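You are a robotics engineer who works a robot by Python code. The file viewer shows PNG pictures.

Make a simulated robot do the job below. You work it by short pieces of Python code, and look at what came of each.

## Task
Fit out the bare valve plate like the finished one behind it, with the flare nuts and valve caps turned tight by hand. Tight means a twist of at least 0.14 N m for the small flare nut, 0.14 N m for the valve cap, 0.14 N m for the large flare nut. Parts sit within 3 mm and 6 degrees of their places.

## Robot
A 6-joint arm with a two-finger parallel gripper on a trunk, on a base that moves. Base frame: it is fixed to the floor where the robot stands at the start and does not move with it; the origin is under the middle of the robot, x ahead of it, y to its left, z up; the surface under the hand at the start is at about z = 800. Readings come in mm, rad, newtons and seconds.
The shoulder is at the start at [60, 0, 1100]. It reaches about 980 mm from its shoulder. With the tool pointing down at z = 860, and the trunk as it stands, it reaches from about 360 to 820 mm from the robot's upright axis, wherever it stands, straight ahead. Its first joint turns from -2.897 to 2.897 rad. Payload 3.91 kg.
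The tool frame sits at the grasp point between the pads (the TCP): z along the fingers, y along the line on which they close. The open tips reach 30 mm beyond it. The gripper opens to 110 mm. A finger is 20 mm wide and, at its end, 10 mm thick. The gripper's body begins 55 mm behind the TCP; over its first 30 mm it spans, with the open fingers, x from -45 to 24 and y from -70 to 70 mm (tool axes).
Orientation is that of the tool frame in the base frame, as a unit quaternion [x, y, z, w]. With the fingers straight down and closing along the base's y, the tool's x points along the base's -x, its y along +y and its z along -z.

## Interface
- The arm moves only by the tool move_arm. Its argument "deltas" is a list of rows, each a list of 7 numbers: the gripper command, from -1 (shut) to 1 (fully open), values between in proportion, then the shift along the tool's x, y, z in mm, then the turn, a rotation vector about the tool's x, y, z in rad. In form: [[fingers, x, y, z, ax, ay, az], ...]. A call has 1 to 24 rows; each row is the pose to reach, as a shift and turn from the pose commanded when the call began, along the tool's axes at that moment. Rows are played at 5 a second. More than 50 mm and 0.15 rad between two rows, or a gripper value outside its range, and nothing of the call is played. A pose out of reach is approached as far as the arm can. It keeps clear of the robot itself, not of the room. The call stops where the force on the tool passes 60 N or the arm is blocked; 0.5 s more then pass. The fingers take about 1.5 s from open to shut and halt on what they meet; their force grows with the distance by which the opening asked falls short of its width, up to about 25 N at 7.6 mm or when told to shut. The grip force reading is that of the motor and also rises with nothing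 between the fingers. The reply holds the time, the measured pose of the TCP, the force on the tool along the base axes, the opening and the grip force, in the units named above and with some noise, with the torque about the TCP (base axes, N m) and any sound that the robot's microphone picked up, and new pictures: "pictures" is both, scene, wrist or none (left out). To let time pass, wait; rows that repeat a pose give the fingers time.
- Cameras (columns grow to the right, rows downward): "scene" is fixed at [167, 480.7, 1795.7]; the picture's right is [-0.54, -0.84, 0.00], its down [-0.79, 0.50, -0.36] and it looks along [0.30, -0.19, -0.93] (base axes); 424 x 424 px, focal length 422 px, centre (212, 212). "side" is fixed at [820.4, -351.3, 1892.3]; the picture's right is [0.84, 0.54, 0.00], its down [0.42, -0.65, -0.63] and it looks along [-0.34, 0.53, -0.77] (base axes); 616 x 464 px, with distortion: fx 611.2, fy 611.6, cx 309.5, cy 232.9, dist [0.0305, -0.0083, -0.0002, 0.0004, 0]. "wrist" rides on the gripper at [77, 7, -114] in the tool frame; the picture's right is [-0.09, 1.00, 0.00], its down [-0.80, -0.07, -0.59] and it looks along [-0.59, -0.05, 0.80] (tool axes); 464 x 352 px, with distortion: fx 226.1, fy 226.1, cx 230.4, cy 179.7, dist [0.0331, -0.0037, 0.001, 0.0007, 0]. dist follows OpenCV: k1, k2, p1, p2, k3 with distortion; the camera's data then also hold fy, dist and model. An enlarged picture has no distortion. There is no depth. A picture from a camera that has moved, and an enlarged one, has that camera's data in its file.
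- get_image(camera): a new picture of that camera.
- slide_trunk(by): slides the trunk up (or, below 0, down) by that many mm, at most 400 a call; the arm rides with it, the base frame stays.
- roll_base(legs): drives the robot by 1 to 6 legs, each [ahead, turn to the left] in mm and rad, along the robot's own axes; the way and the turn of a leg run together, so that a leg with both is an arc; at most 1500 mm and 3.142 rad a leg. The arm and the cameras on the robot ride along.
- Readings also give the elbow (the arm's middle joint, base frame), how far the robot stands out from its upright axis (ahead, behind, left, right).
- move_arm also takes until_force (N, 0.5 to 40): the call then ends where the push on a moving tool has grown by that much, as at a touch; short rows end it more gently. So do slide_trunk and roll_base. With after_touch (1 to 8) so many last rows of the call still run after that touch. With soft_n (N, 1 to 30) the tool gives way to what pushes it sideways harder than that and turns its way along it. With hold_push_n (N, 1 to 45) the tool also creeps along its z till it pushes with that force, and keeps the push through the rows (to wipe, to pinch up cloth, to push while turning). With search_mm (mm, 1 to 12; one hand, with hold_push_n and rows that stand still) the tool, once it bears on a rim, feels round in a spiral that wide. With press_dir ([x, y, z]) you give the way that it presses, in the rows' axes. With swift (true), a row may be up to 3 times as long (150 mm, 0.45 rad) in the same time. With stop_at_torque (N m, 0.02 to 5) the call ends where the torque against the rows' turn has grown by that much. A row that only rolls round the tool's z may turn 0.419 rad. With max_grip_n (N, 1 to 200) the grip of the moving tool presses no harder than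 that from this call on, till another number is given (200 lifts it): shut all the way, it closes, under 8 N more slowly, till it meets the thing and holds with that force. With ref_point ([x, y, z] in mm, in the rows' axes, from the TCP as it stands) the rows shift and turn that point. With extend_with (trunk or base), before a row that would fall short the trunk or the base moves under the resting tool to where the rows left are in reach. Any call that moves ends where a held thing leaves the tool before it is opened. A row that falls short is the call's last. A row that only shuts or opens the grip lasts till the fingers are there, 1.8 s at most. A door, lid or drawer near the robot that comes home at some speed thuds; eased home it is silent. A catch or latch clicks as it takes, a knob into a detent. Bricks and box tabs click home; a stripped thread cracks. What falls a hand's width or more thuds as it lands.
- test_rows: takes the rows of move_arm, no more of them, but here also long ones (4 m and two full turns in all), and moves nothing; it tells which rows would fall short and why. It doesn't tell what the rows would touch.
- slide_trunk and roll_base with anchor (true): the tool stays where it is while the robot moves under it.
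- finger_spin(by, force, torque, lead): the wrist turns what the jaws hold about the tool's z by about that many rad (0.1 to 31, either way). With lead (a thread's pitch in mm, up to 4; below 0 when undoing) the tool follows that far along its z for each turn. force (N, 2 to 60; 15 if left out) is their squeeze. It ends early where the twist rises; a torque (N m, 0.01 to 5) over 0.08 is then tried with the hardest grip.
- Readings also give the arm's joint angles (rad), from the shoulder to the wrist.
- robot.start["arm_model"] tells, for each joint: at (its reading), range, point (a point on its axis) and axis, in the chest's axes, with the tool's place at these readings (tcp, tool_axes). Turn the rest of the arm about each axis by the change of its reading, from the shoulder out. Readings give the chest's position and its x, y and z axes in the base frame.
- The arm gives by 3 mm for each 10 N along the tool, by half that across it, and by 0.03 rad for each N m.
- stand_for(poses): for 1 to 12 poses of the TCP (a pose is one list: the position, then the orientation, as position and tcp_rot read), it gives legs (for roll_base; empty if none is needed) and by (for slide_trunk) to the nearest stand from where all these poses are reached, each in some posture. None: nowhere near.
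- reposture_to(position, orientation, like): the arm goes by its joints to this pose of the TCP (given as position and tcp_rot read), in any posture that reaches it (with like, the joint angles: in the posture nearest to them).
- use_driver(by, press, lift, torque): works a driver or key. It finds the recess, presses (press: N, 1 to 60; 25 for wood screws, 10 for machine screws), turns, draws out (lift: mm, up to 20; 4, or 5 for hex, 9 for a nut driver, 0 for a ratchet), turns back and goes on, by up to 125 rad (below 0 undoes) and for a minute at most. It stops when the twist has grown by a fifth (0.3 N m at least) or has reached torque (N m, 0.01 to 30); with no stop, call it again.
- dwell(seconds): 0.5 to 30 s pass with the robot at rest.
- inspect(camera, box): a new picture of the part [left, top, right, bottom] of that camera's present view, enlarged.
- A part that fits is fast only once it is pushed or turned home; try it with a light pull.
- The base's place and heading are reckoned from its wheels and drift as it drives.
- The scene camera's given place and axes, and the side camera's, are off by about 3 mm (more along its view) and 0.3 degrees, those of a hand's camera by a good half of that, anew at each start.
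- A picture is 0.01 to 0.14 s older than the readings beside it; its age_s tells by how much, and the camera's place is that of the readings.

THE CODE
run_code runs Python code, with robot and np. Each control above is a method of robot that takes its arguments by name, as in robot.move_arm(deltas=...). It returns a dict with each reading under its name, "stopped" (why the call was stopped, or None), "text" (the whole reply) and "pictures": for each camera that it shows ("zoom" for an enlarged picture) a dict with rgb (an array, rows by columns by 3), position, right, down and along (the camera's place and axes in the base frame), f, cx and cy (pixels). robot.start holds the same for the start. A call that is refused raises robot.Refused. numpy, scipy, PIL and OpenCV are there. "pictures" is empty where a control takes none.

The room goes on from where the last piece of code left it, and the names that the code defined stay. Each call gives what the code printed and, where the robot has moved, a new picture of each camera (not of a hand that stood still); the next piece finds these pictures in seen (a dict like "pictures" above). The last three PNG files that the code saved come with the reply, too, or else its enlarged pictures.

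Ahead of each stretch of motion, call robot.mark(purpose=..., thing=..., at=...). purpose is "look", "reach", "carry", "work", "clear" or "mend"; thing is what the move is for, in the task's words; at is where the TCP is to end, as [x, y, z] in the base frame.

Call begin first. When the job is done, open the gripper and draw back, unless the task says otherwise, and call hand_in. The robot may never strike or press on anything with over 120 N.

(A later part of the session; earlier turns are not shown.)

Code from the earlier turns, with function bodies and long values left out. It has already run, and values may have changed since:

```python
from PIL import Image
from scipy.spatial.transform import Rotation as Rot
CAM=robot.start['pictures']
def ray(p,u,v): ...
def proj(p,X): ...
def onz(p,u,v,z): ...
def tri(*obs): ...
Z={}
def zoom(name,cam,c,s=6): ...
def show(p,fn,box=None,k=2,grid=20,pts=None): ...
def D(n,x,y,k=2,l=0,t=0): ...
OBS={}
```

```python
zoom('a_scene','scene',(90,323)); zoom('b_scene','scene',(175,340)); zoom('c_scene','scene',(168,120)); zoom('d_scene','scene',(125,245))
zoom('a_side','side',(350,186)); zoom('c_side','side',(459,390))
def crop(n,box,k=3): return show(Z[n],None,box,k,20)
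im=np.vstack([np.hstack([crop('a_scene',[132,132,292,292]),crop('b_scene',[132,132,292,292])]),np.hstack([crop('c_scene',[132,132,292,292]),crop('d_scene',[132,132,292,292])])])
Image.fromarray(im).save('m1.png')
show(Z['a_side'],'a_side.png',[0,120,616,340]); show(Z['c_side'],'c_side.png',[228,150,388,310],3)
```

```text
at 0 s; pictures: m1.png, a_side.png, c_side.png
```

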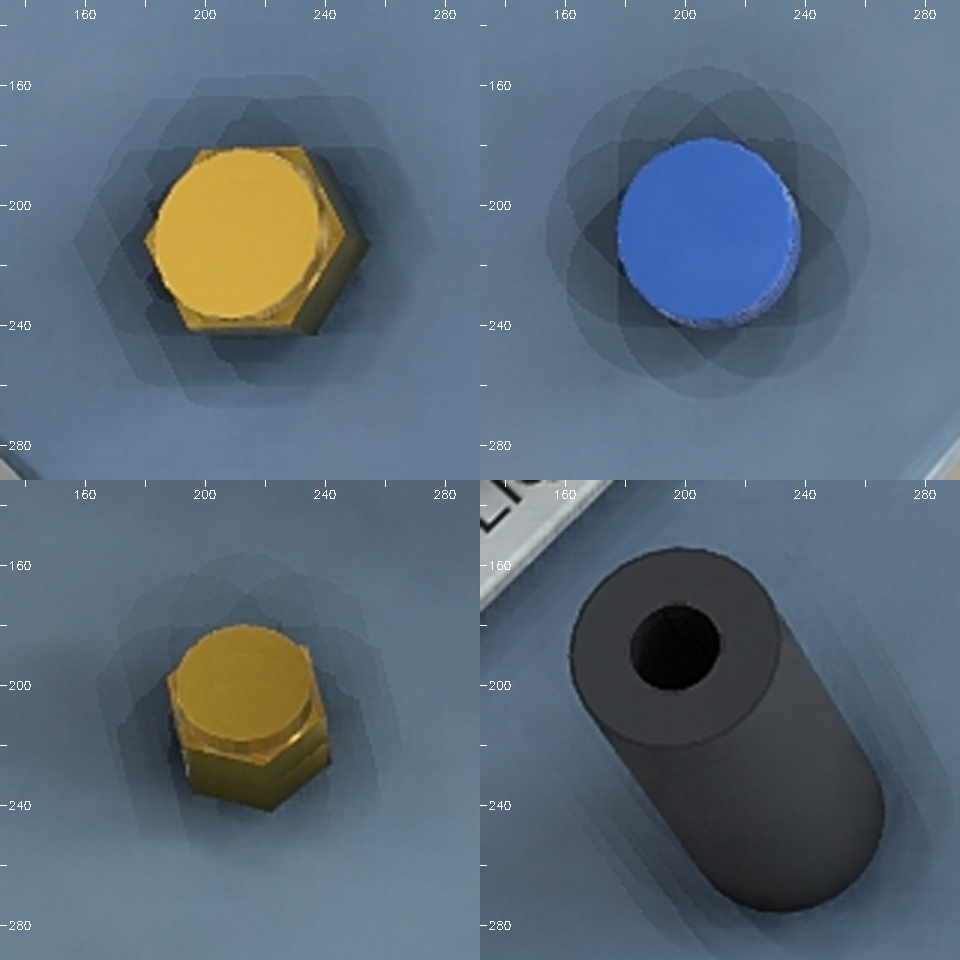

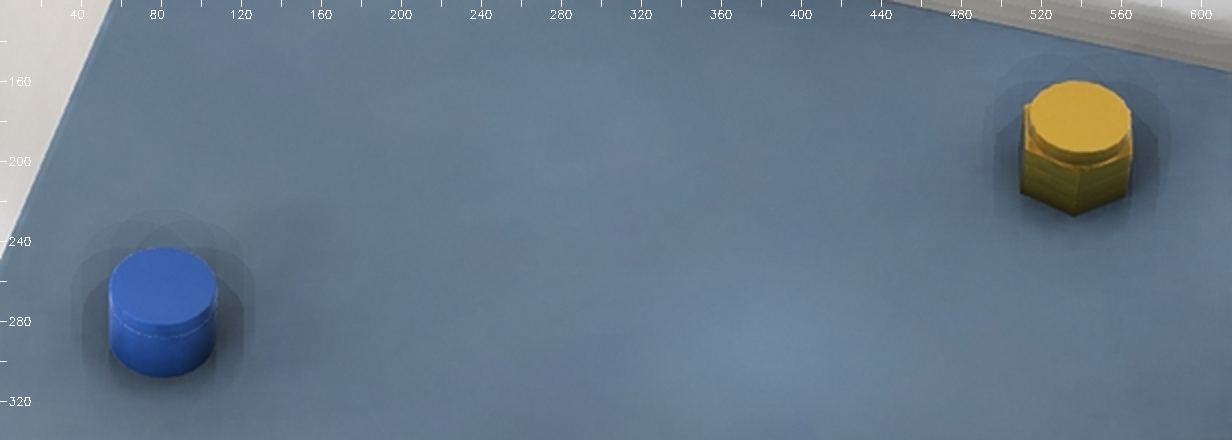

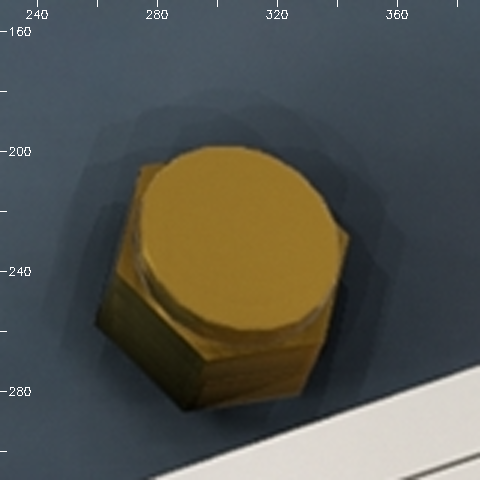

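```python
OBS['vcapA']=[D('slv_side',100,105),D('a_scene',237,234,3,132,132)]
OBS['vcapA2']=[D('a_side',1080,117,2,0,120),D('a_scene',237,234,3,132,132)]
OBS['vcapC']=[D('c_side',240,238,3,228,150),D('c_scene',244,683-480,3,132,132)]
OBS['blue']=[D('a_side',163,286,2,0,120),D('b_scene',707-480,228,3,132,132)]
OBS['yellow']=[D('slv_side',930,426),D('slv_scene',185,303)]
OBS['slvG']=[D('slv_side',440,152),D('slv_scene',503,516)]
OBS['slvL']=[D('slv_side',257,601),D('d_scene',675-480,646-480,3,132,132)]
OBS['pipeG']=[D('pipe_side',685,85),D('pipe_scene',301,364)]
OBS['pipeL']=[D('pipe_side',589,456),D('pipe_scene',536,132)]
OBS['holeG']=[D('pipe_side',629,378),D('pipe_scene',321,565)]
OBS['holeL']=[D('pipe_side',538,738),D('pipe_scene',539,350)]
OBS['blk1']=[D('pipe_side',516,220),D('pipe_scene',330,714)]
OBS['blk2']=[D('pipe_side',805,293),D('pipe_scene',158,577)]
OBS['blk3']=[D('pipe_side',353,830),D('pipe_scene',700,342)]
OBS['blk3b']=[D('pipe_side',340,916),D('pipe_scene',697,407)]
OBS['nutL']=[D('nut_side',497,278),D('nut_scene',436,555)]
OBS['nutG']=[D('nut_side',653,577),D('nut_scene',433,242)]
OBS['f_yel']=[D('slv_side',1117,514),D('finL_scene',159,123)]
OBS['f_slvL']=[D('slv_side',1084,621),D('finL_scene',204,188)]
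P={}
for k,v in OBS.items():
    P[k],e=tri(*v); print(k,P[k],e)
def diam(n,px,X,k=2): 
    p=Z[n]; return px/k/p['f']*((X-p['position'])@p['along'])
print('pipeG',diam('pipe_side',100,P['pipeG']),'pipeL',diam('pipe_side',61,P['pipeL']))
print('holeG',diam('pipe_side',134,P['holeG']),'holeL',diam('pipe_side',100,P['holeL']))
print('nutL collar/bore',diam('nut_side',113,P['nutL']),diam('nut_side',60,P['nutL']),'nutG',diam('nut_side',145,P['nutG']),diam('nut_side',98,P['nutG']))
print('slvG',diam('slv_side',175,P['slvG']),diam('slv_side',92,P['slvG']),'slvL',diam('slv_side',146,P['slvL']),diam('slv_side',62,P['slvL']))
print('yellow',diam('slv_side',81,P['yellow']),'blue',diam('a_side',109,P['blue']),'vcap',diam('slv_side',102,P['vcapA']))
print('stem',diam('bare_side',75,P['stemL']),diam('bare_side',99,P['stemL']),'noseL',diam('bare_side',28,P['noseL']),diam('bare_side',46,P['noseL']),diam('bare_side',81,P['noseL']),'noseG',diam('bare_side',63,P['noseG']),diam('bare_side',83,P['noseG']),diam('bare_side',120,P['noseG']))
T=791.
def hexc(name,pts,z):
    c=P[name]
    for q in pts:
        X=onz(*q,z); d=X-c; print('  ',name,X,'r',round(np.hypot(*d[:2]),2),'ang%60',round(np.degrees(np.arctan2(d[1],d[0]))%60,1))
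hexc('nutL',[D('nut_side',484,407),D('nut_side',552,389),D('nut_side',432,371),D('nut_scene',395,637),D('nut_scene',456,643)],T)
hexc('nutG',[D('nut_side',626,720),D('nut_side',713,704),D('nut_side',565,662),D('nut_scene',377,333),D('nut_scene',451,347)],T)
hexc('vcapA',[D('slv_side',94,204),D('slv_side',39,180),D('slv_side',146,185),D('a_scene',370,243,3,132,132),D('a_scene',316,335,3,132,132)],T)
hexc('vcapC',[D('c_side',187,410,3,228,150),D('c_side',96,322,3,228,150),D('c_side',301,396,3,228,150),D('c_scene',272,811-480,3,132,132),D('c_scene',332,762-480,3,132,132)],T)
```

```text
stemL [342.32 433.72 833.49] [0.8, 0.8]
noseL [396.61 449.23 839.38] [0.87, 0.87]
stemG [367.19 346.66 833.83] [0.92, 0.92]
noseG [421.6  362.21 840.34] [0.77, 0.77]
rLn [312.67 456.62 796.13] [1.1, 1.1]
rLf [409.59 484.58 795.66] [0.76, 0.76]
rGn [354.21 311.36 796.93] [0.9, 0.9]
rGf [450.94 339.15 796.32] [0.68, 0.68]
f_capL [603.76 508.93 839.61] [0.43, 0.43]
f_capG [628.59 421.68 839.86] [0.4, 0.4]
f_blue [682.62 436.65 955.69] [0.4, 0.4]
f_slvG [683.   437.03 927.  ] [0.36, 0.36]
f_rLn [574.2  532.05 794.99] [0.49, 0.49]
f_rGn [615.69 386.56 795.58] [0.38, 0.38]
vcapA [409.41 657.35 804.14] [0.81, 0.81]
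vcapA2 [409.33 657.29 804.21] [0.74, 0.74]
vcapC [785.81 228.9  805.58] [0.27, 0.27]
blue [274.58 513.2  804.93] [1.2, 1.2]
yellow [590.92 668.14 803.47] [0.46, 0.46]
slvG [494.82 623.43 867.01] [0.62, 0.62]
slvL [517.81 500.66 868.1 ] [0.66, 0.66]
pipeG [607.2  268.68 909.86] [0.69, 0.69]
pipeL [626.58 200.97 910.32] [0.42, 0.42]
holeG [607.39 268.71 820.  ] [0.36, 0.36]
holeL [626.62 201.16 819.89] [0.43, 0.43]
blk1 [576.33 285.58 820.16] [0.55, 0.55]
blk2 [624.38 299.8  819.17] [0.65, 0.65]
blk3 [609.35 170.43 820.09] [0.52, 0.52]
blk3b [609.36 170.38 790.07] [0.45, 0.45]
nutL [394.68 257.31 813.71] [0.62, 0.62]
nutG [451.94 219.69 813.67] [0.57, 0.57]
f_yel [658.01 524.07 955.74] [0.4, 0.4]
f_slvL [657.93 524.37 927.36] [0.56, 0.56]
pipeG 15.892990311857359 pipeL 9.335636156471288
holeG 22.567998254276606 holeL 16.261100142525486
nutL collar/bore 20.164782747231495 10.706964290565397 nutG 25.089857366807966 16.957282909980556
slvG 33.965037073203014 17.855905204198155 slvL 26.86069144784853 11.40659499840143
yellow 16.164670925282785 blue 22.18161734733789 vcap 21.129696467666015
stem 14.364281176343132 18.960851152772936 noseL 5.305953155061484 8.716923040458154 15.34936448428501 noseG 11.458746079668344 15.096443247817026 21.826183008892087
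   nutL [399.7  245.86 791.  ] r 12.5 ang%60 53.7
   nutL [407.88 255.69 791.  ] r 13.3 ang%60 53.0
   nutL [387.51 247.27 791.  ] r 12.33 ang%60 54.5
   nutL [389.18 268.85 791.  ] r 12.78 ang%60 55.5
   nutL [381.31 258.88 791.  ] r 13.46 ang%60 53.3
   nutG [456.45 204.95 791.  ] r 15.41 ang%60 47.0
   nutG [467.48 215.84 791.  ] r 16.01 ang%60 46.1
   nutG [441.08 209.06 791.  ] r 15.19 ang%60 44.4
   nutG [447.2  234.87 791.  ] r 15.9 ang%60 47.3
   nutG [436.15 223.37 791.  ] r 16.22 ang%60 46.9
   vcapA [417.37 644.16 791.  ] r 15.41 ang%60 1.1
   vcapA [404.51 644.11 791.  ] r 14.12 ang%60 9.7
   vcapA [423.91 654.81 791.  ] r 14.72 ang%60 50.1
   vcapA [401.71 645.14 791.  ] r 14.43 ang%60 57.8
   vcapA [395.12 656.24 791.  ] r 14.33 ang%60 4.4
   vcapC [788.78 215.86 791.  ] r 13.37 ang%60 42.8
   vcapC [776.55 219.8  791.  ] r 12.98 ang%60 44.5
   vcapC [798.29 223.82 791.  ] r 13.48 ang%60 37.9
   vcapC [772.31 233.11 791.  ] r 14.14 ang%60 42.7
   vcapC [774.95 220.78 791.  ] r 13.56 ang%60 36.8
at 0 s; pictures: none, as the robot has not moved
```

```python
for i in range(4):
    r=robot.get_image(camera='wrist'); p=r['pictures']['wrist']
    print(r.keys(),p['position'],np.round(p['along'],4).tolist())
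print(r['text'])
print(robot.test_rows(deltas=[[1,0,0,10,0,0,0]]))
zoom('w0a','wrist',(350,55),3); zoom('w0b','wrist',(425,50),3); zoom('w0c','wrist',(425,180),3)
for n in ['w0a','w0b','w0c']: show(Z[n],n+'.png'); print(Z[n]['position'])
```

```text
dict_keys(['stopped', 'text', 'taken', 'pictures']) [ 348.6   65.8 1208.2] [0.5924, -0.0523, -0.8039]
dict_keys(['stopped', 'text', 'taken', 'pictures']) [ 348.6   65.8 1208.2] [0.5924, -0.0523, -0.8039]
dict_keys(['stopped', 'text', 'taken', 'pictures']) [ 348.6   65.8 1208.2] [0.5924, -0.0523, -0.8039]
dict_keys(['stopped', 'text', 'taken', 'pictures']) [ 348.6   65.8 1208.2] [0.5924, -0.0523, -0.8039]
taken
{'stopped': None, 'text': 'every row is in reach', 'every row is in reach': '', 'pictures': {}}
[ 348.6   65.8 1208.2]
[ 348.6   65.8 1208.2]
[ 348.6   65.8 1208.2]
at 0 s; pictures: scene, wrist, side, w0a.png, w0b.png, w0c.png
```

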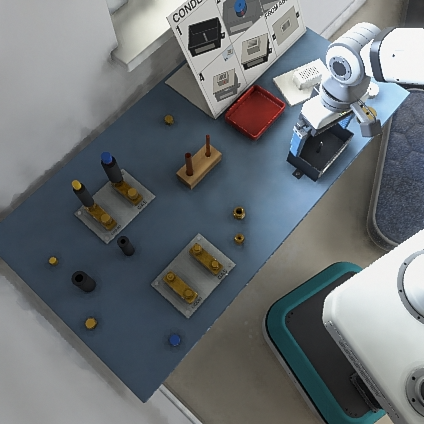

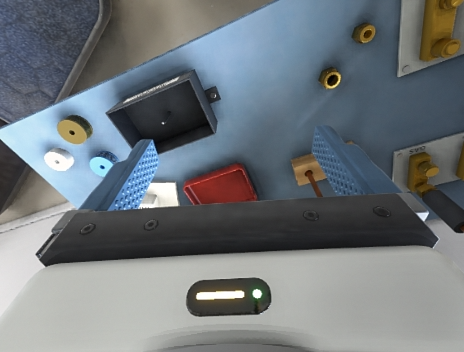

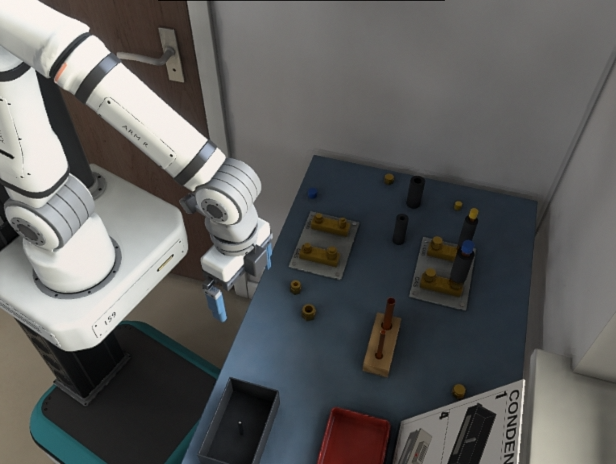

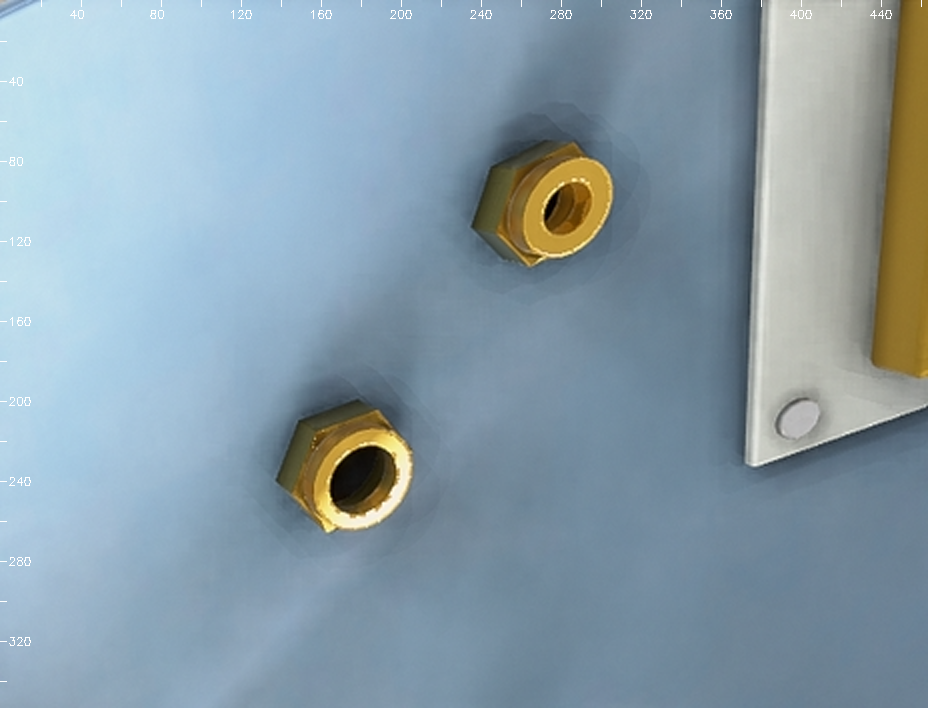

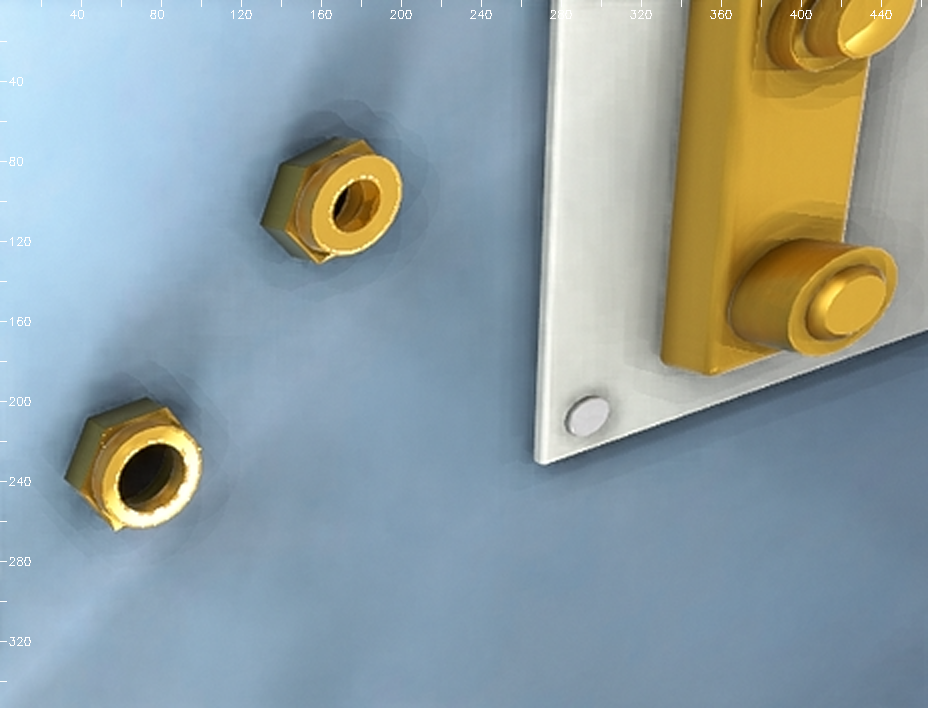

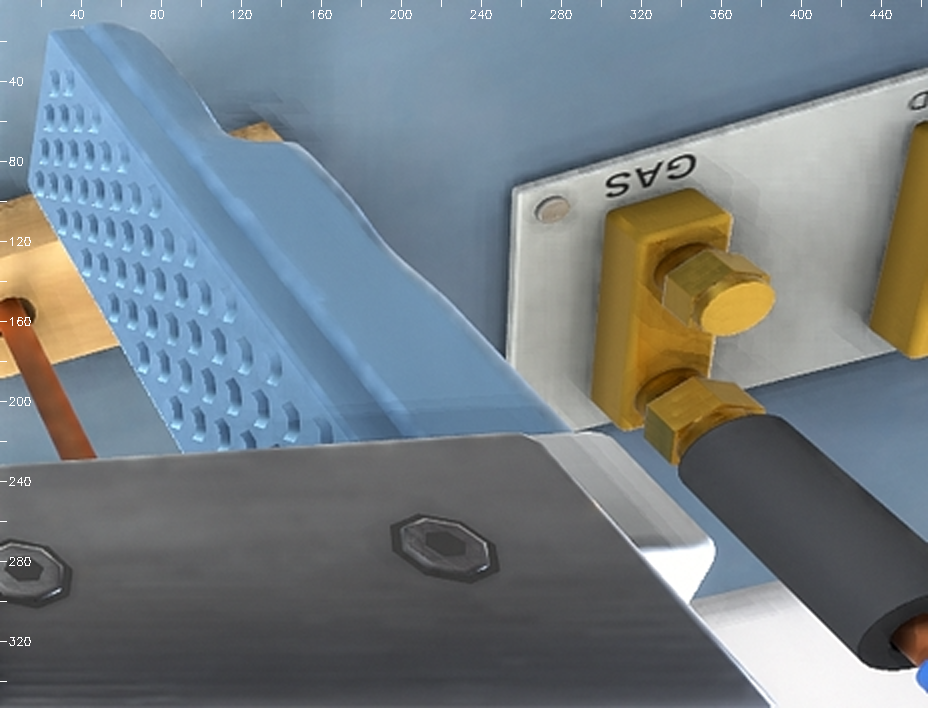

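```python
zoom('g_side','side',(238,268),4); zoom('g_scene','scene',(335,125),3.5); zoom('g_w','wrist',(232,175),2)
for n in ['g_side','g_scene','g_w']: show(Z[n],n+'.png')
OBS['nutL'].append(D('w0a',568,207)); OBS['nutG'].append(D('w0a',363,479)); OBS['rGf'].append(D('w0a',799,418)); OBS['noseG'].append(D('w0b',853,305))
OBS['f_rGn'].append(D('w0c',553,209)); OBS['f_capG'].append(D('w0c',737,308))
for k in ['nutL','nutG','rGf','noseG','f_rGn','f_capG']:
    o=OBS[k][-1]; print(k,P[k],onz(*o,P[k][2])-P[k],tri(*OBS[k]))
```

```text
nutL [394.68 257.31 813.71] [-0.03  3.28  0.  ] (array([394.55, 258.04, 815.11]), [1.34, 1.06, 1.67])
nutG [451.94 219.69 813.67] [1.1  2.65 0.  ] (array([452.11, 220.3 , 814.95]), [0.98, 1.16, 1.5])
rGf [450.94 339.15 796.32] [1.15 5.41 0.  ] (array([450.91, 339.84, 799.05]), [1.97, 1.45, 2.39])
noseG [421.6  362.21 840.34] [0.34 5.31 0.  ] (array([421.41, 362.75, 842.85]), [1.94, 1.29, 2.12])
f_rGn [615.69 386.56 795.58] [4.52 7.27 0.  ] (array([615.51, 386.91, 799.6 ]), [2.47, 1.79, 3.02])
f_capG [628.59 421.68 839.86] [5.88 9.17 0.  ] (array([628.25, 421.75, 844.5 ]), [2.79, 2.03, 3.29])
at 0 s; pictures: g_side.png, g_scene.png, g_w.png
```

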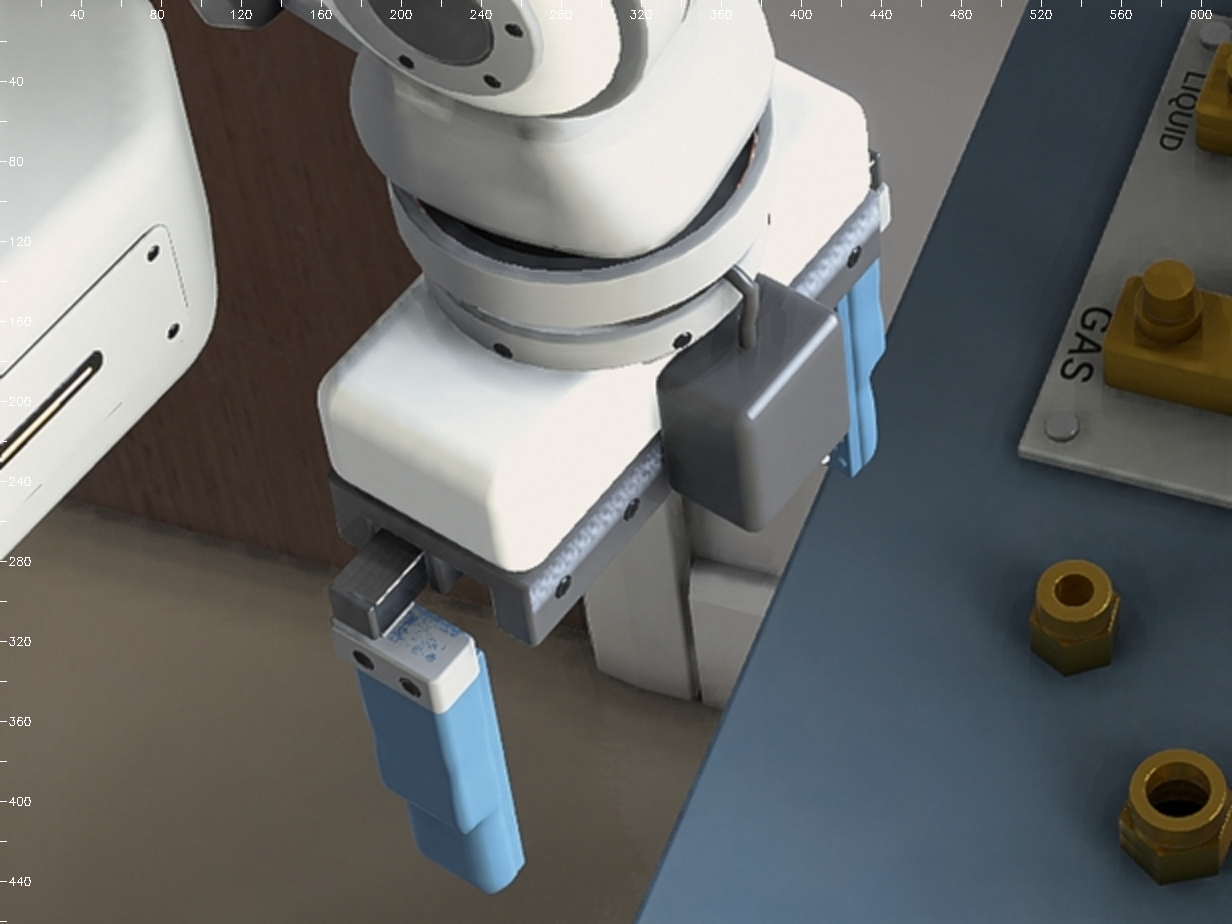

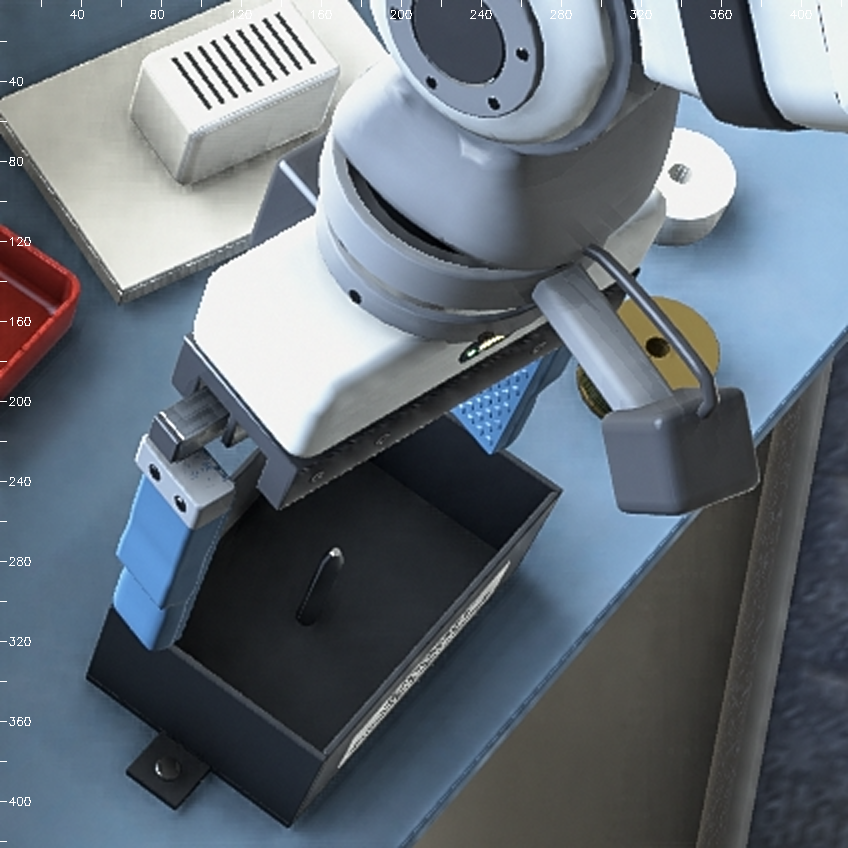

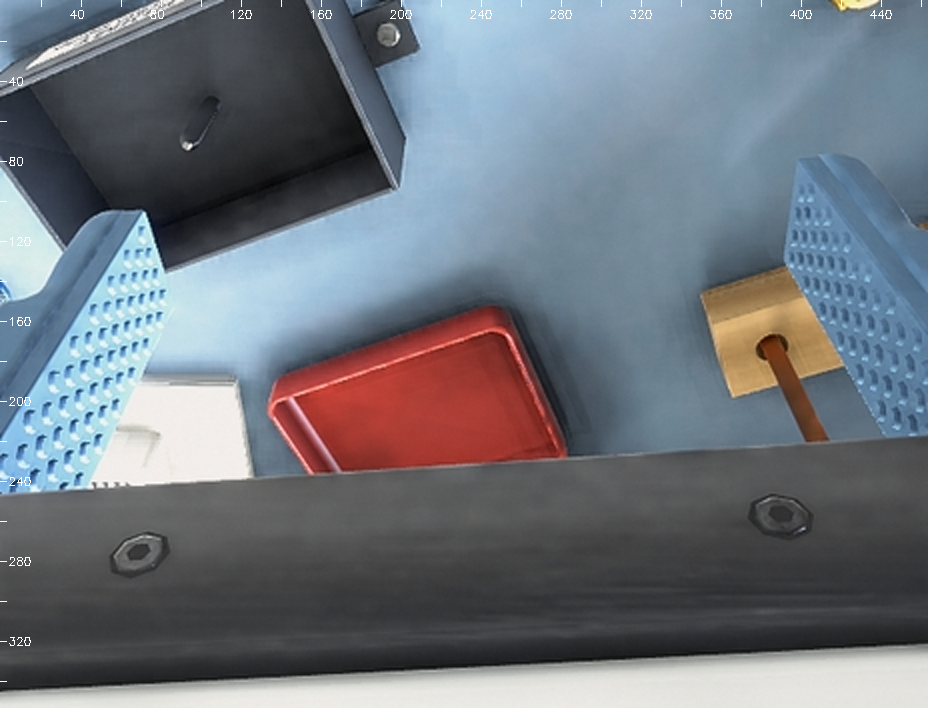

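```python
S0=robot.start
R0=Rot.from_quat(S0['tcp_rot']).as_matrix()
w=CAM['wrist']
Rc_tool=R0.T@np.stack([w['right'],w['down'],w['along']],1); print(np.round(Rc_tool,4), R0.T@(w['position']-np.array(S0['position'])))
print(S0['tcp_rot'],S0['position'],S0['joint angles'])
tc=np.array([77,7,-114.])
def toolcam(p):
    q=dict(p); q['position']=tc; q['right'],q['down'],q['along']=Rc_tool.T; return q
def onplane(p,u,v,ax,val):
    o,d=ray(p,u,v); return o+d*(val-o[ax])/d[ax]
for (x,y,yy) in [(799,160,55),(784,262,55),(145,211,-55),(170,303,-55)]:
    p,u,v=D('g_w',x,y); print(onplane(toolcam(p),u,v,1,yy))
for (x,y,yy) in [(50,33,55),(28,188,55),(185,453,55),(335,443,55)]:
    p,u,v=D('w0c',x,y); print(onplane(toolcam(p),u,v,1,yy))
for (x,y) in [(780,515),(140,553),(500,460)]:
    p,u,v=D('g_w',x,y); print(onplane(toolcam(p),u,v,0,24))
AM=S0['arm_model']; q0=np.array(AM['at']); AX=np.array(AM['axis']); PT=np.array(AM['point']); RG=np.array(AM['range'])
JI=[0,1,3,4,5,6]
def fk(q,chest=np.array([0,0,1100.]),full=False):
    R=np.eye(3);t=np.zeros(3);pts=[]
    for i in JI:
        pts.append(R@PT[i]+t+chest)
        a=AX[i]/np.linalg.norm(AX[i]); Ri=Rot.from_rotvec(a*(q[i]-q0[i])).as_matrix()
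        t=t+R@(PT[i]-Ri@PT[i]); R=R@Ri
    p=R@np.array(AM['tcp'])+t+chest; Rt=R@np.array(AM['tool_axes']).T
    return (p,Rt,pts) if full else (p,Rt)
from scipy.optimize import least_squares
def ik(p,R,qs,chest=np.array([0,0,1100.])):
    def f(x):
        q=np.zeros(7);q[JI]=x;a,b=fk(q,chest)
        return np.r_[a-p,200*Rot.from_matrix(b@R.T).as_rotvec()]
    s=least_squares(f,np.array(qs)[JI],method='lm'); q=np.zeros(7);q[JI]=s.x
    return q,np.linalg.norm(s.fun)
print(fk(q0))
```

```text
[[-0.09 -0.8  -0.59]
 [ 1.   -0.07 -0.05]
 [ 0.   -0.59  0.8 ]] [  75.3    6.4 -114.4]
[0.0, 1.0, 0.0, 0.0] [423.9, 59.4, 1093.8] [-0.162, 0.045, 0.0, 2.192, 0.0, 0.906, 0.162]
[14.51 55.   20.77]
[-3.91 55.   21.  ]
[  8.94 -55.    33.61]
[ -9.11 -55.    31.59]
[14.46 55.   21.  ]
[-3.96 55.   21.  ]
[ -3.41  55.   -25.1 ]
[ 13.07  55.   -43.29]
[ 24.    27.42 -63.51]
[ 24.   -23.5  -63.39]
[ 24.     5.93 -55.05]
(array([ 425.1,   59.8, 1094.4]), array([[-1.,  0.,  0.],
       [ 0.,  1.,  0.],
       [-0.,  0., -1.]]))
at 0 s; pictures: none, as the robot has not moved
```

```python
sc,sd=CAM['scene'],CAM['side']
for n,(u,v) in dict(frontleft=(145,402),frontright=(410,91),backleft=(0,250),front_mid=(280,243)).items(): print(n,onz(sc,u,v,790))
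for n,(u,v) in dict(frontleft=(314,155),backleft=(537,201),front=(182,463),back=(523,380)).items(): print('side',n,onz(sd,u,v,790))
zoom('base_scene','scene',(300,320),2); zoom('board_scene','scene',(215,65),3); zoom('base_side','side',(170,340),2)
for n in ['base_scene','board_scene','base_side']: show(Z[n],n+'.png')
def Rdown(head,tilt=0):
    # head: direction (rad) in which the tool's -x points; tilt>0: camera side up
    return Rot.from_euler('z',head).as_matrix()@np.diag([-1.,1,-1])@Rot.from_euler('y',tilt).as_matrix()
print(Rdown(0,0.5), Rdown(0,0.5).T@np.array([0,0,1.]))
poses=[list(P[k]+[0,0,18])+list(Rot.from_matrix(Rdown(np.arctan2(P[k][1],P[k][0]))).as_quat()) for k in ['vcapA','vcapC','yellow','slvG','blue','nutL','stemG']]
print(robot.stand_for(poses=[[float(x) for x in p] for p in poses])['text'])
```

```text
frontleft [198.02 633.73 790.  ]
frontright [ 503.18 -406.65  790.  ]
backleft [689.7  768.57 790.  ]
front_mid [333.63 174.61 790.  ]
side frontleft [202.74 635.49 790.  ]
side backleft [744.44 790.06 790.  ]
side front [ 427.62 -157.58  790.  ]
side back [881.03 321.65 790.  ]
[[-0.88  0.   -0.48]
 [ 0.    1.    0.  ]
 [ 0.48  0.   -0.88]] [ 0.48  0.   -0.88]
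legs: [[0.0, 1.25], [237.2, 0.0], [0.0, -1.25]]
by: -200.0
at 0 s; pictures: scene, wrist, side, base_scene.png, board_scene.png, base_side.png
```

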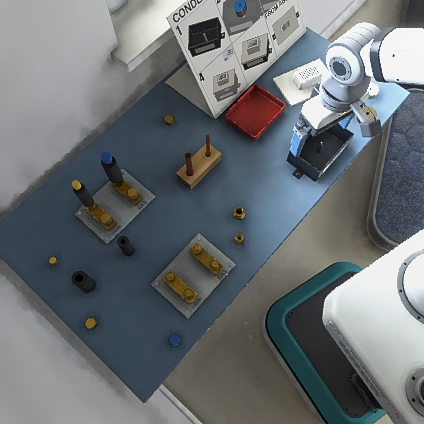

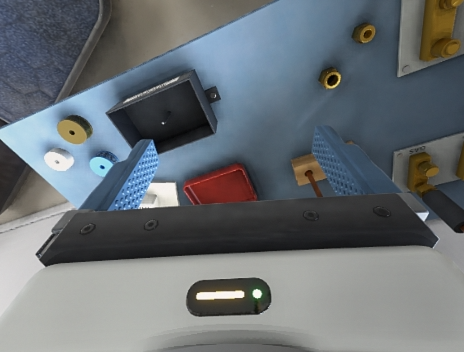

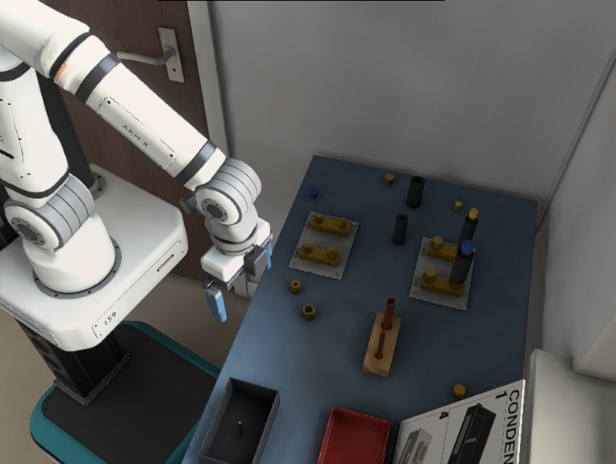

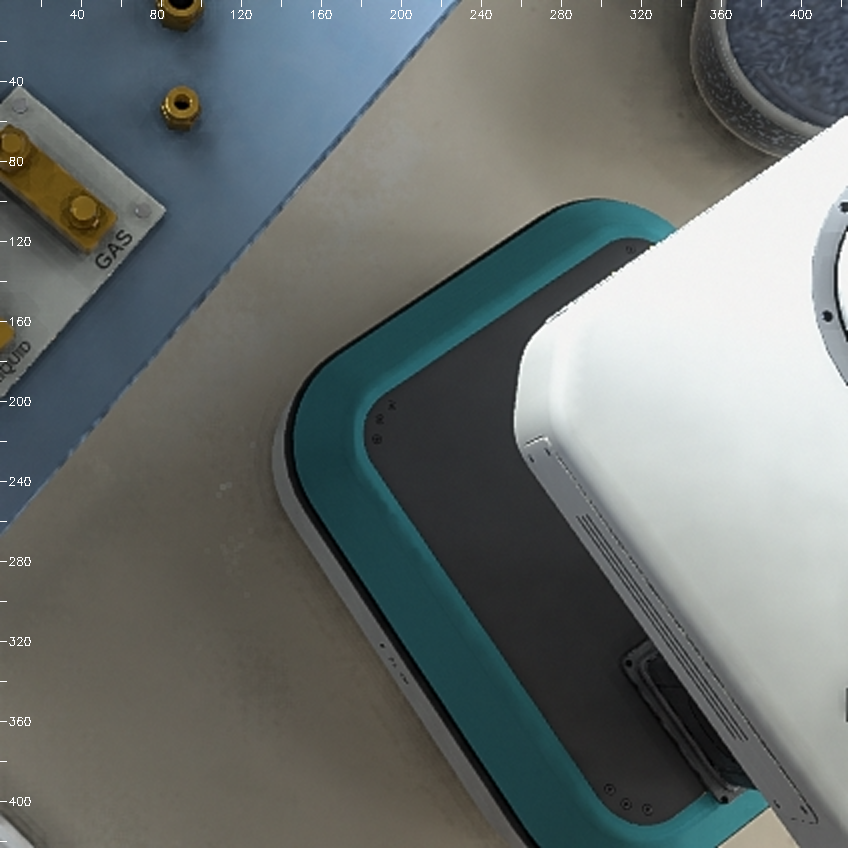

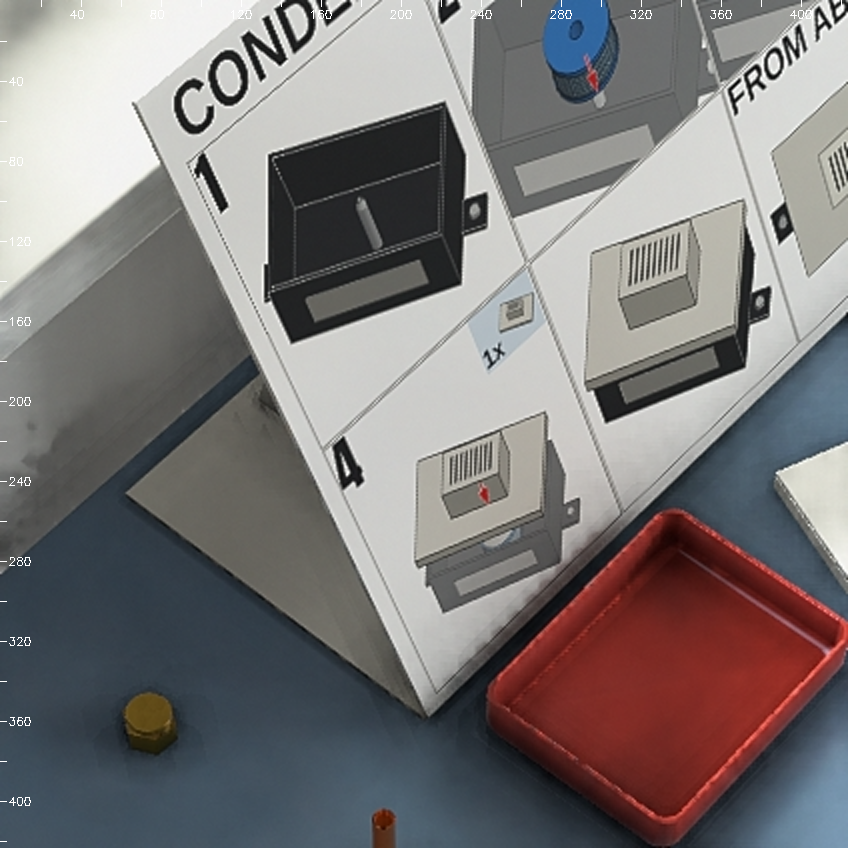

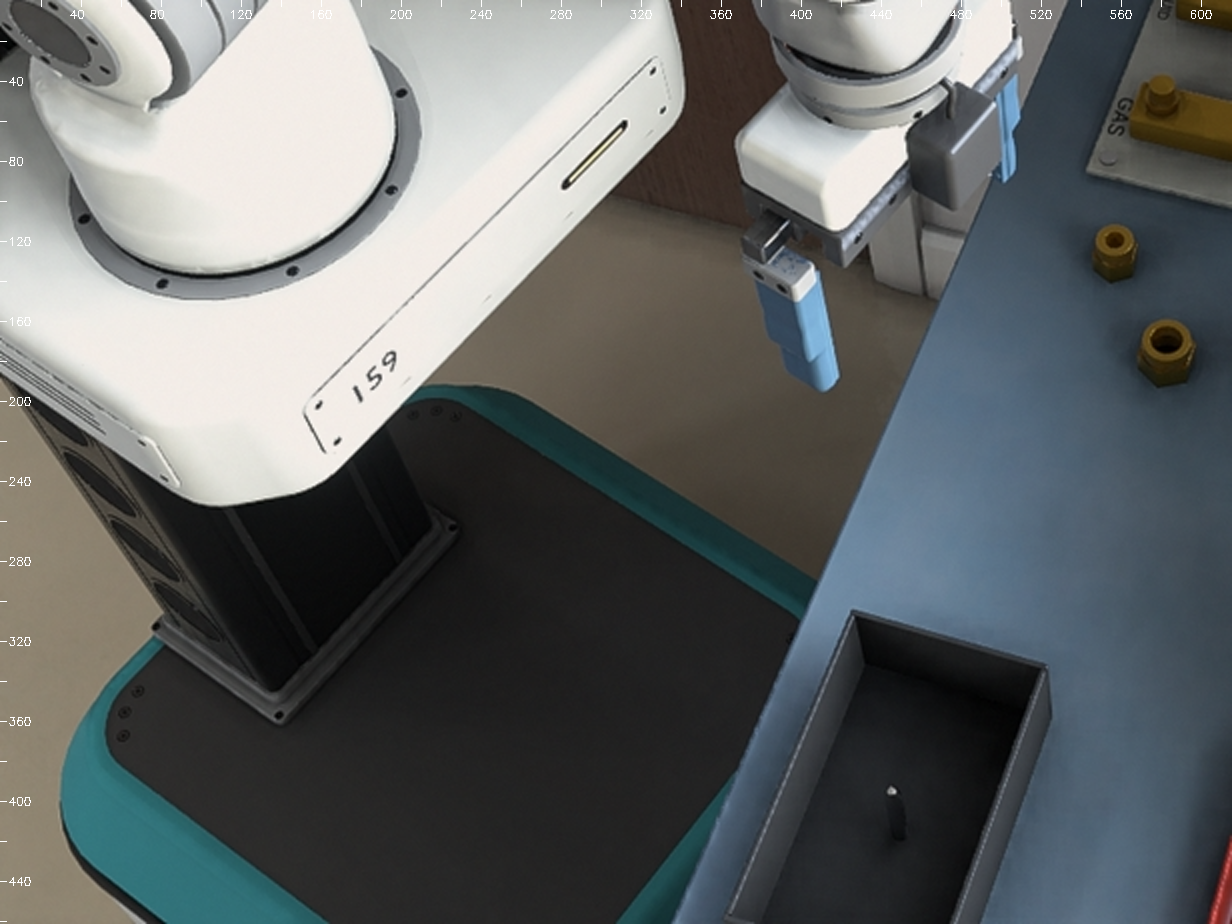

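```python
print('board top',tri(D('board_scene',134,101),(sd,523.5,380.5)))
print('board foot',onz(*D('board_scene',428,716),790),onz(*D('board_scene',127,494),790))
print('chest',tri(D('base_scene',520,420),D('base_side',680,40)))
for q in [(520,420),(545,325),(848,118),(780,800)]: print('chest z940',onz(*D('base_scene',*q),935))
for q in [(290,440),(330,360),(580,200),(500,790)]: print('base z200',onz(*D('base_scene',*q),200))
zoom('wall_scene','scene',(140,360),3); zoom('wall_side','side',(270,215),3)
for n in ['wall_scene','wall_side']: show(Z[n],n+'.png')
```

```text
board top (array([ 867.51,  159.35, 1055.62]), [0.27, 0.27])
board foot [724.14 116.41 790.  ] [907.5  171.36 790.  ]
chest (array([137.07, 214.14, 857.39]), [2.44, 2.44])
chest z940 [137.77 234.75 935.  ]
chest z940 [168.43 194.85 935.  ]
chest z940 [168.78  -9.58 935.  ]
chest z940 [-62.89 239.27 935.  ]
base z200 [212.12 214.6  200.  ]
base z200 [251.8 141.  200. ]
base z200 [ 246.95 -152.98  200.  ]
base z200 [-124.32  230.84  200.  ]
at 0 s; pictures: wall_scene.png, wall_side.png
```

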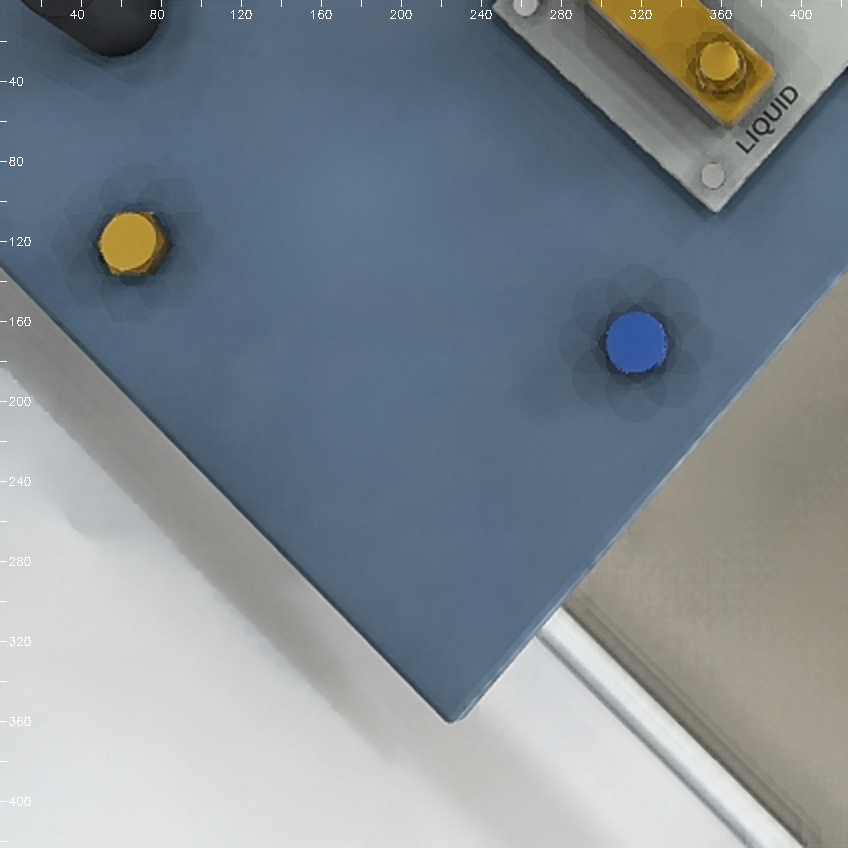

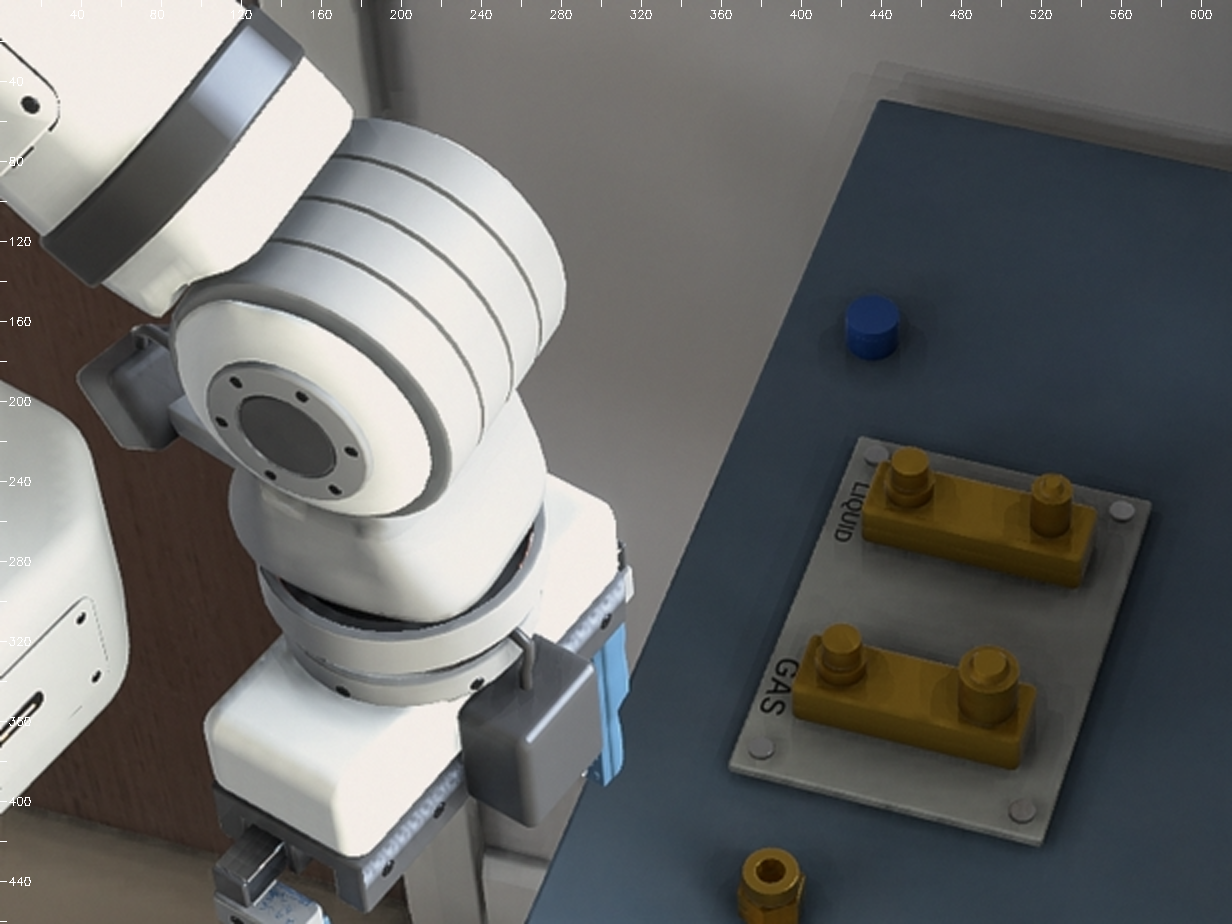

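```python
ta=np.arctan2(P['noseG'][1]-P['stemG'][1],P['noseG'][0]-P['stemG'][0]); ef=np.array([np.cos(ta),np.sin(ta),0]); el=np.array([-np.sin(ta),np.cos(ta),0]); print(np.degrees(ta))
for q in [(565,605),(803,846)]:
    X=onz(*D('wall_scene',*q),0); print('skirting foot',X,X@el)
X=onz(*D('wall_scene',451,722),790); print('table corner',X@ef,X@el)
for k in ['vcapA','vcapC','yellow','slvG','slvL','blue','noseL','noseG','stemL','stemG','nutL','nutG','pipeG','pipeL','f_yel','f_blue']: print(k,round(P[k]@ef),round(P[k]@el))
print('board',np.array([724.14,116.41,790])@np.stack([ef,el],1),np.array([867.5,159.35,1055])@np.stack([ef,el],1))
GZ=22.
def nutpose(c,head,tilt):
    R=Rdown(head,tilt); return np.array(c)-R@np.array([0,0,GZ]),R
def sweep(c,base,chz,tilt,heads):
    Rb=Rot.from_euler('z',base[2]).as_matrix(); out=[]
    az=np.arctan2(c[1]-base[1],c[0]-base[0])
    qs=q0.copy(); qs[0]=-(az-base[2]); qs[6]=0
    res={}
    for sgn in (1,-1):
        q=qs
        for h in heads:
            p,R=nutpose(c,az+sgn*np.radians(h),tilt)
            q,e=ik(Rb.T@(p-np.array([base[0],base[1],0])),Rb.T@R,q,np.array([0,0,chz])); res[sgn*h]=(q,e)
    print('az',np.degrees(az))
    for h in sorted(res):
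        if h%30==0: print(h,res[h][0][JI],round(res[h][1],1))
for chz in (1100,950):
    print(chz); sweep([421.6,362.2,835],(0,0,0),chz,np.radians(32),range(0,181,10))
```

```text
15.952795984718074
skirting foot [242.8  662.01   0.  ] 569.7806238829811
skirting foot [ 38.7  605.44   0.  ] 571.4875208346007
table corner 364.9773666911899 557.8619226200777
vcapA 574 520
vcapC 818 4
yellow 752 480
slvG 647 463
slvL 635 339
blue 405 418
noseL 505 323
noseG 505 232
stemL 448 323
stemG 448 232
nutL 450 139
nutG 495 87
pipeG 658 91
pipeL 658 21
f_yel 777 323
f_blue 776 232
board [728.25 -87.1 ] [877.89 -85.22]
1100
az 40.666144262378296
-180 [-0.81  0.69  2.26  3.29  0.37 -0.05] 0.0
-150 [-0.66  0.71  2.21  2.28  0.39  0.32] 0.0
-120 [-0.57  0.75  2.06  1.4   0.52  0.63] 0.0
-90 [-0.55  0.83  1.86  0.86  0.76  0.68] 0.0
-60 [-0.6   0.91  1.65  0.53  1.01  0.55] 0.0
-30 [-0.68  0.98  1.48  0.27  1.2   0.32] 0.0
0 [-0.77  1.01  1.41  0.03  1.28  0.04] 0.0
30 [-0.87  0.99  1.45 -0.2   1.23 -0.24] 0.0
60 [-0.96  0.93  1.59 -0.45  1.07 -0.49] 0.0
90 [-1.01  0.85  1.8  -0.75  0.83 -0.66] 0.0
120 [-1.02  0.77  2.01 -1.21  0.59 -0.68] 0.0
150 [-0.95  0.72  2.18 -1.99  0.41 -0.43] 0.0
180 [-0.81  0.69  2.26 -2.99  0.37 -0.05] 0.0
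950
az 40.666144262378296
-180 [-0.81  0.32  2.25  1.83 -0.05  1.39] 0.0
-150 [-0.66  0.34  2.21  1.23  0.31  1.42] 0.0
-120 [-0.57  0.43  2.06  0.94  0.65  1.18] 0.0
-90 [-0.55  0.54  1.86  0.69  0.97  0.95] 0.0
-60 [-0.6   0.65  1.65  0.47  1.24  0.69] 0.0
-30 [-0.68  0.74  1.48  0.25  1.43  0.39] 0.0
0 [-0.77  0.78  1.41  0.03  1.52  0.05] 0.0
30 [-0.87  0.76  1.45 -0.19  1.47 -0.29] 0.0
60 [-0.96  0.68  1.59 -0.41  1.3  -0.61] 0.0
90 [-1.01  0.57  1.79 -0.62  1.05 -0.88] 0.0
120 [-1.02  0.46  2.01 -0.86  0.75 -1.12] 0.0
150 [-0.95  0.36  2.18 -1.15  0.41 -1.35] 0.0
180 [-0.81  0.32  2.25 -1.31  0.05 -1.75] 0.0
at 0 s; pictures: none, as the robot has not moved
```

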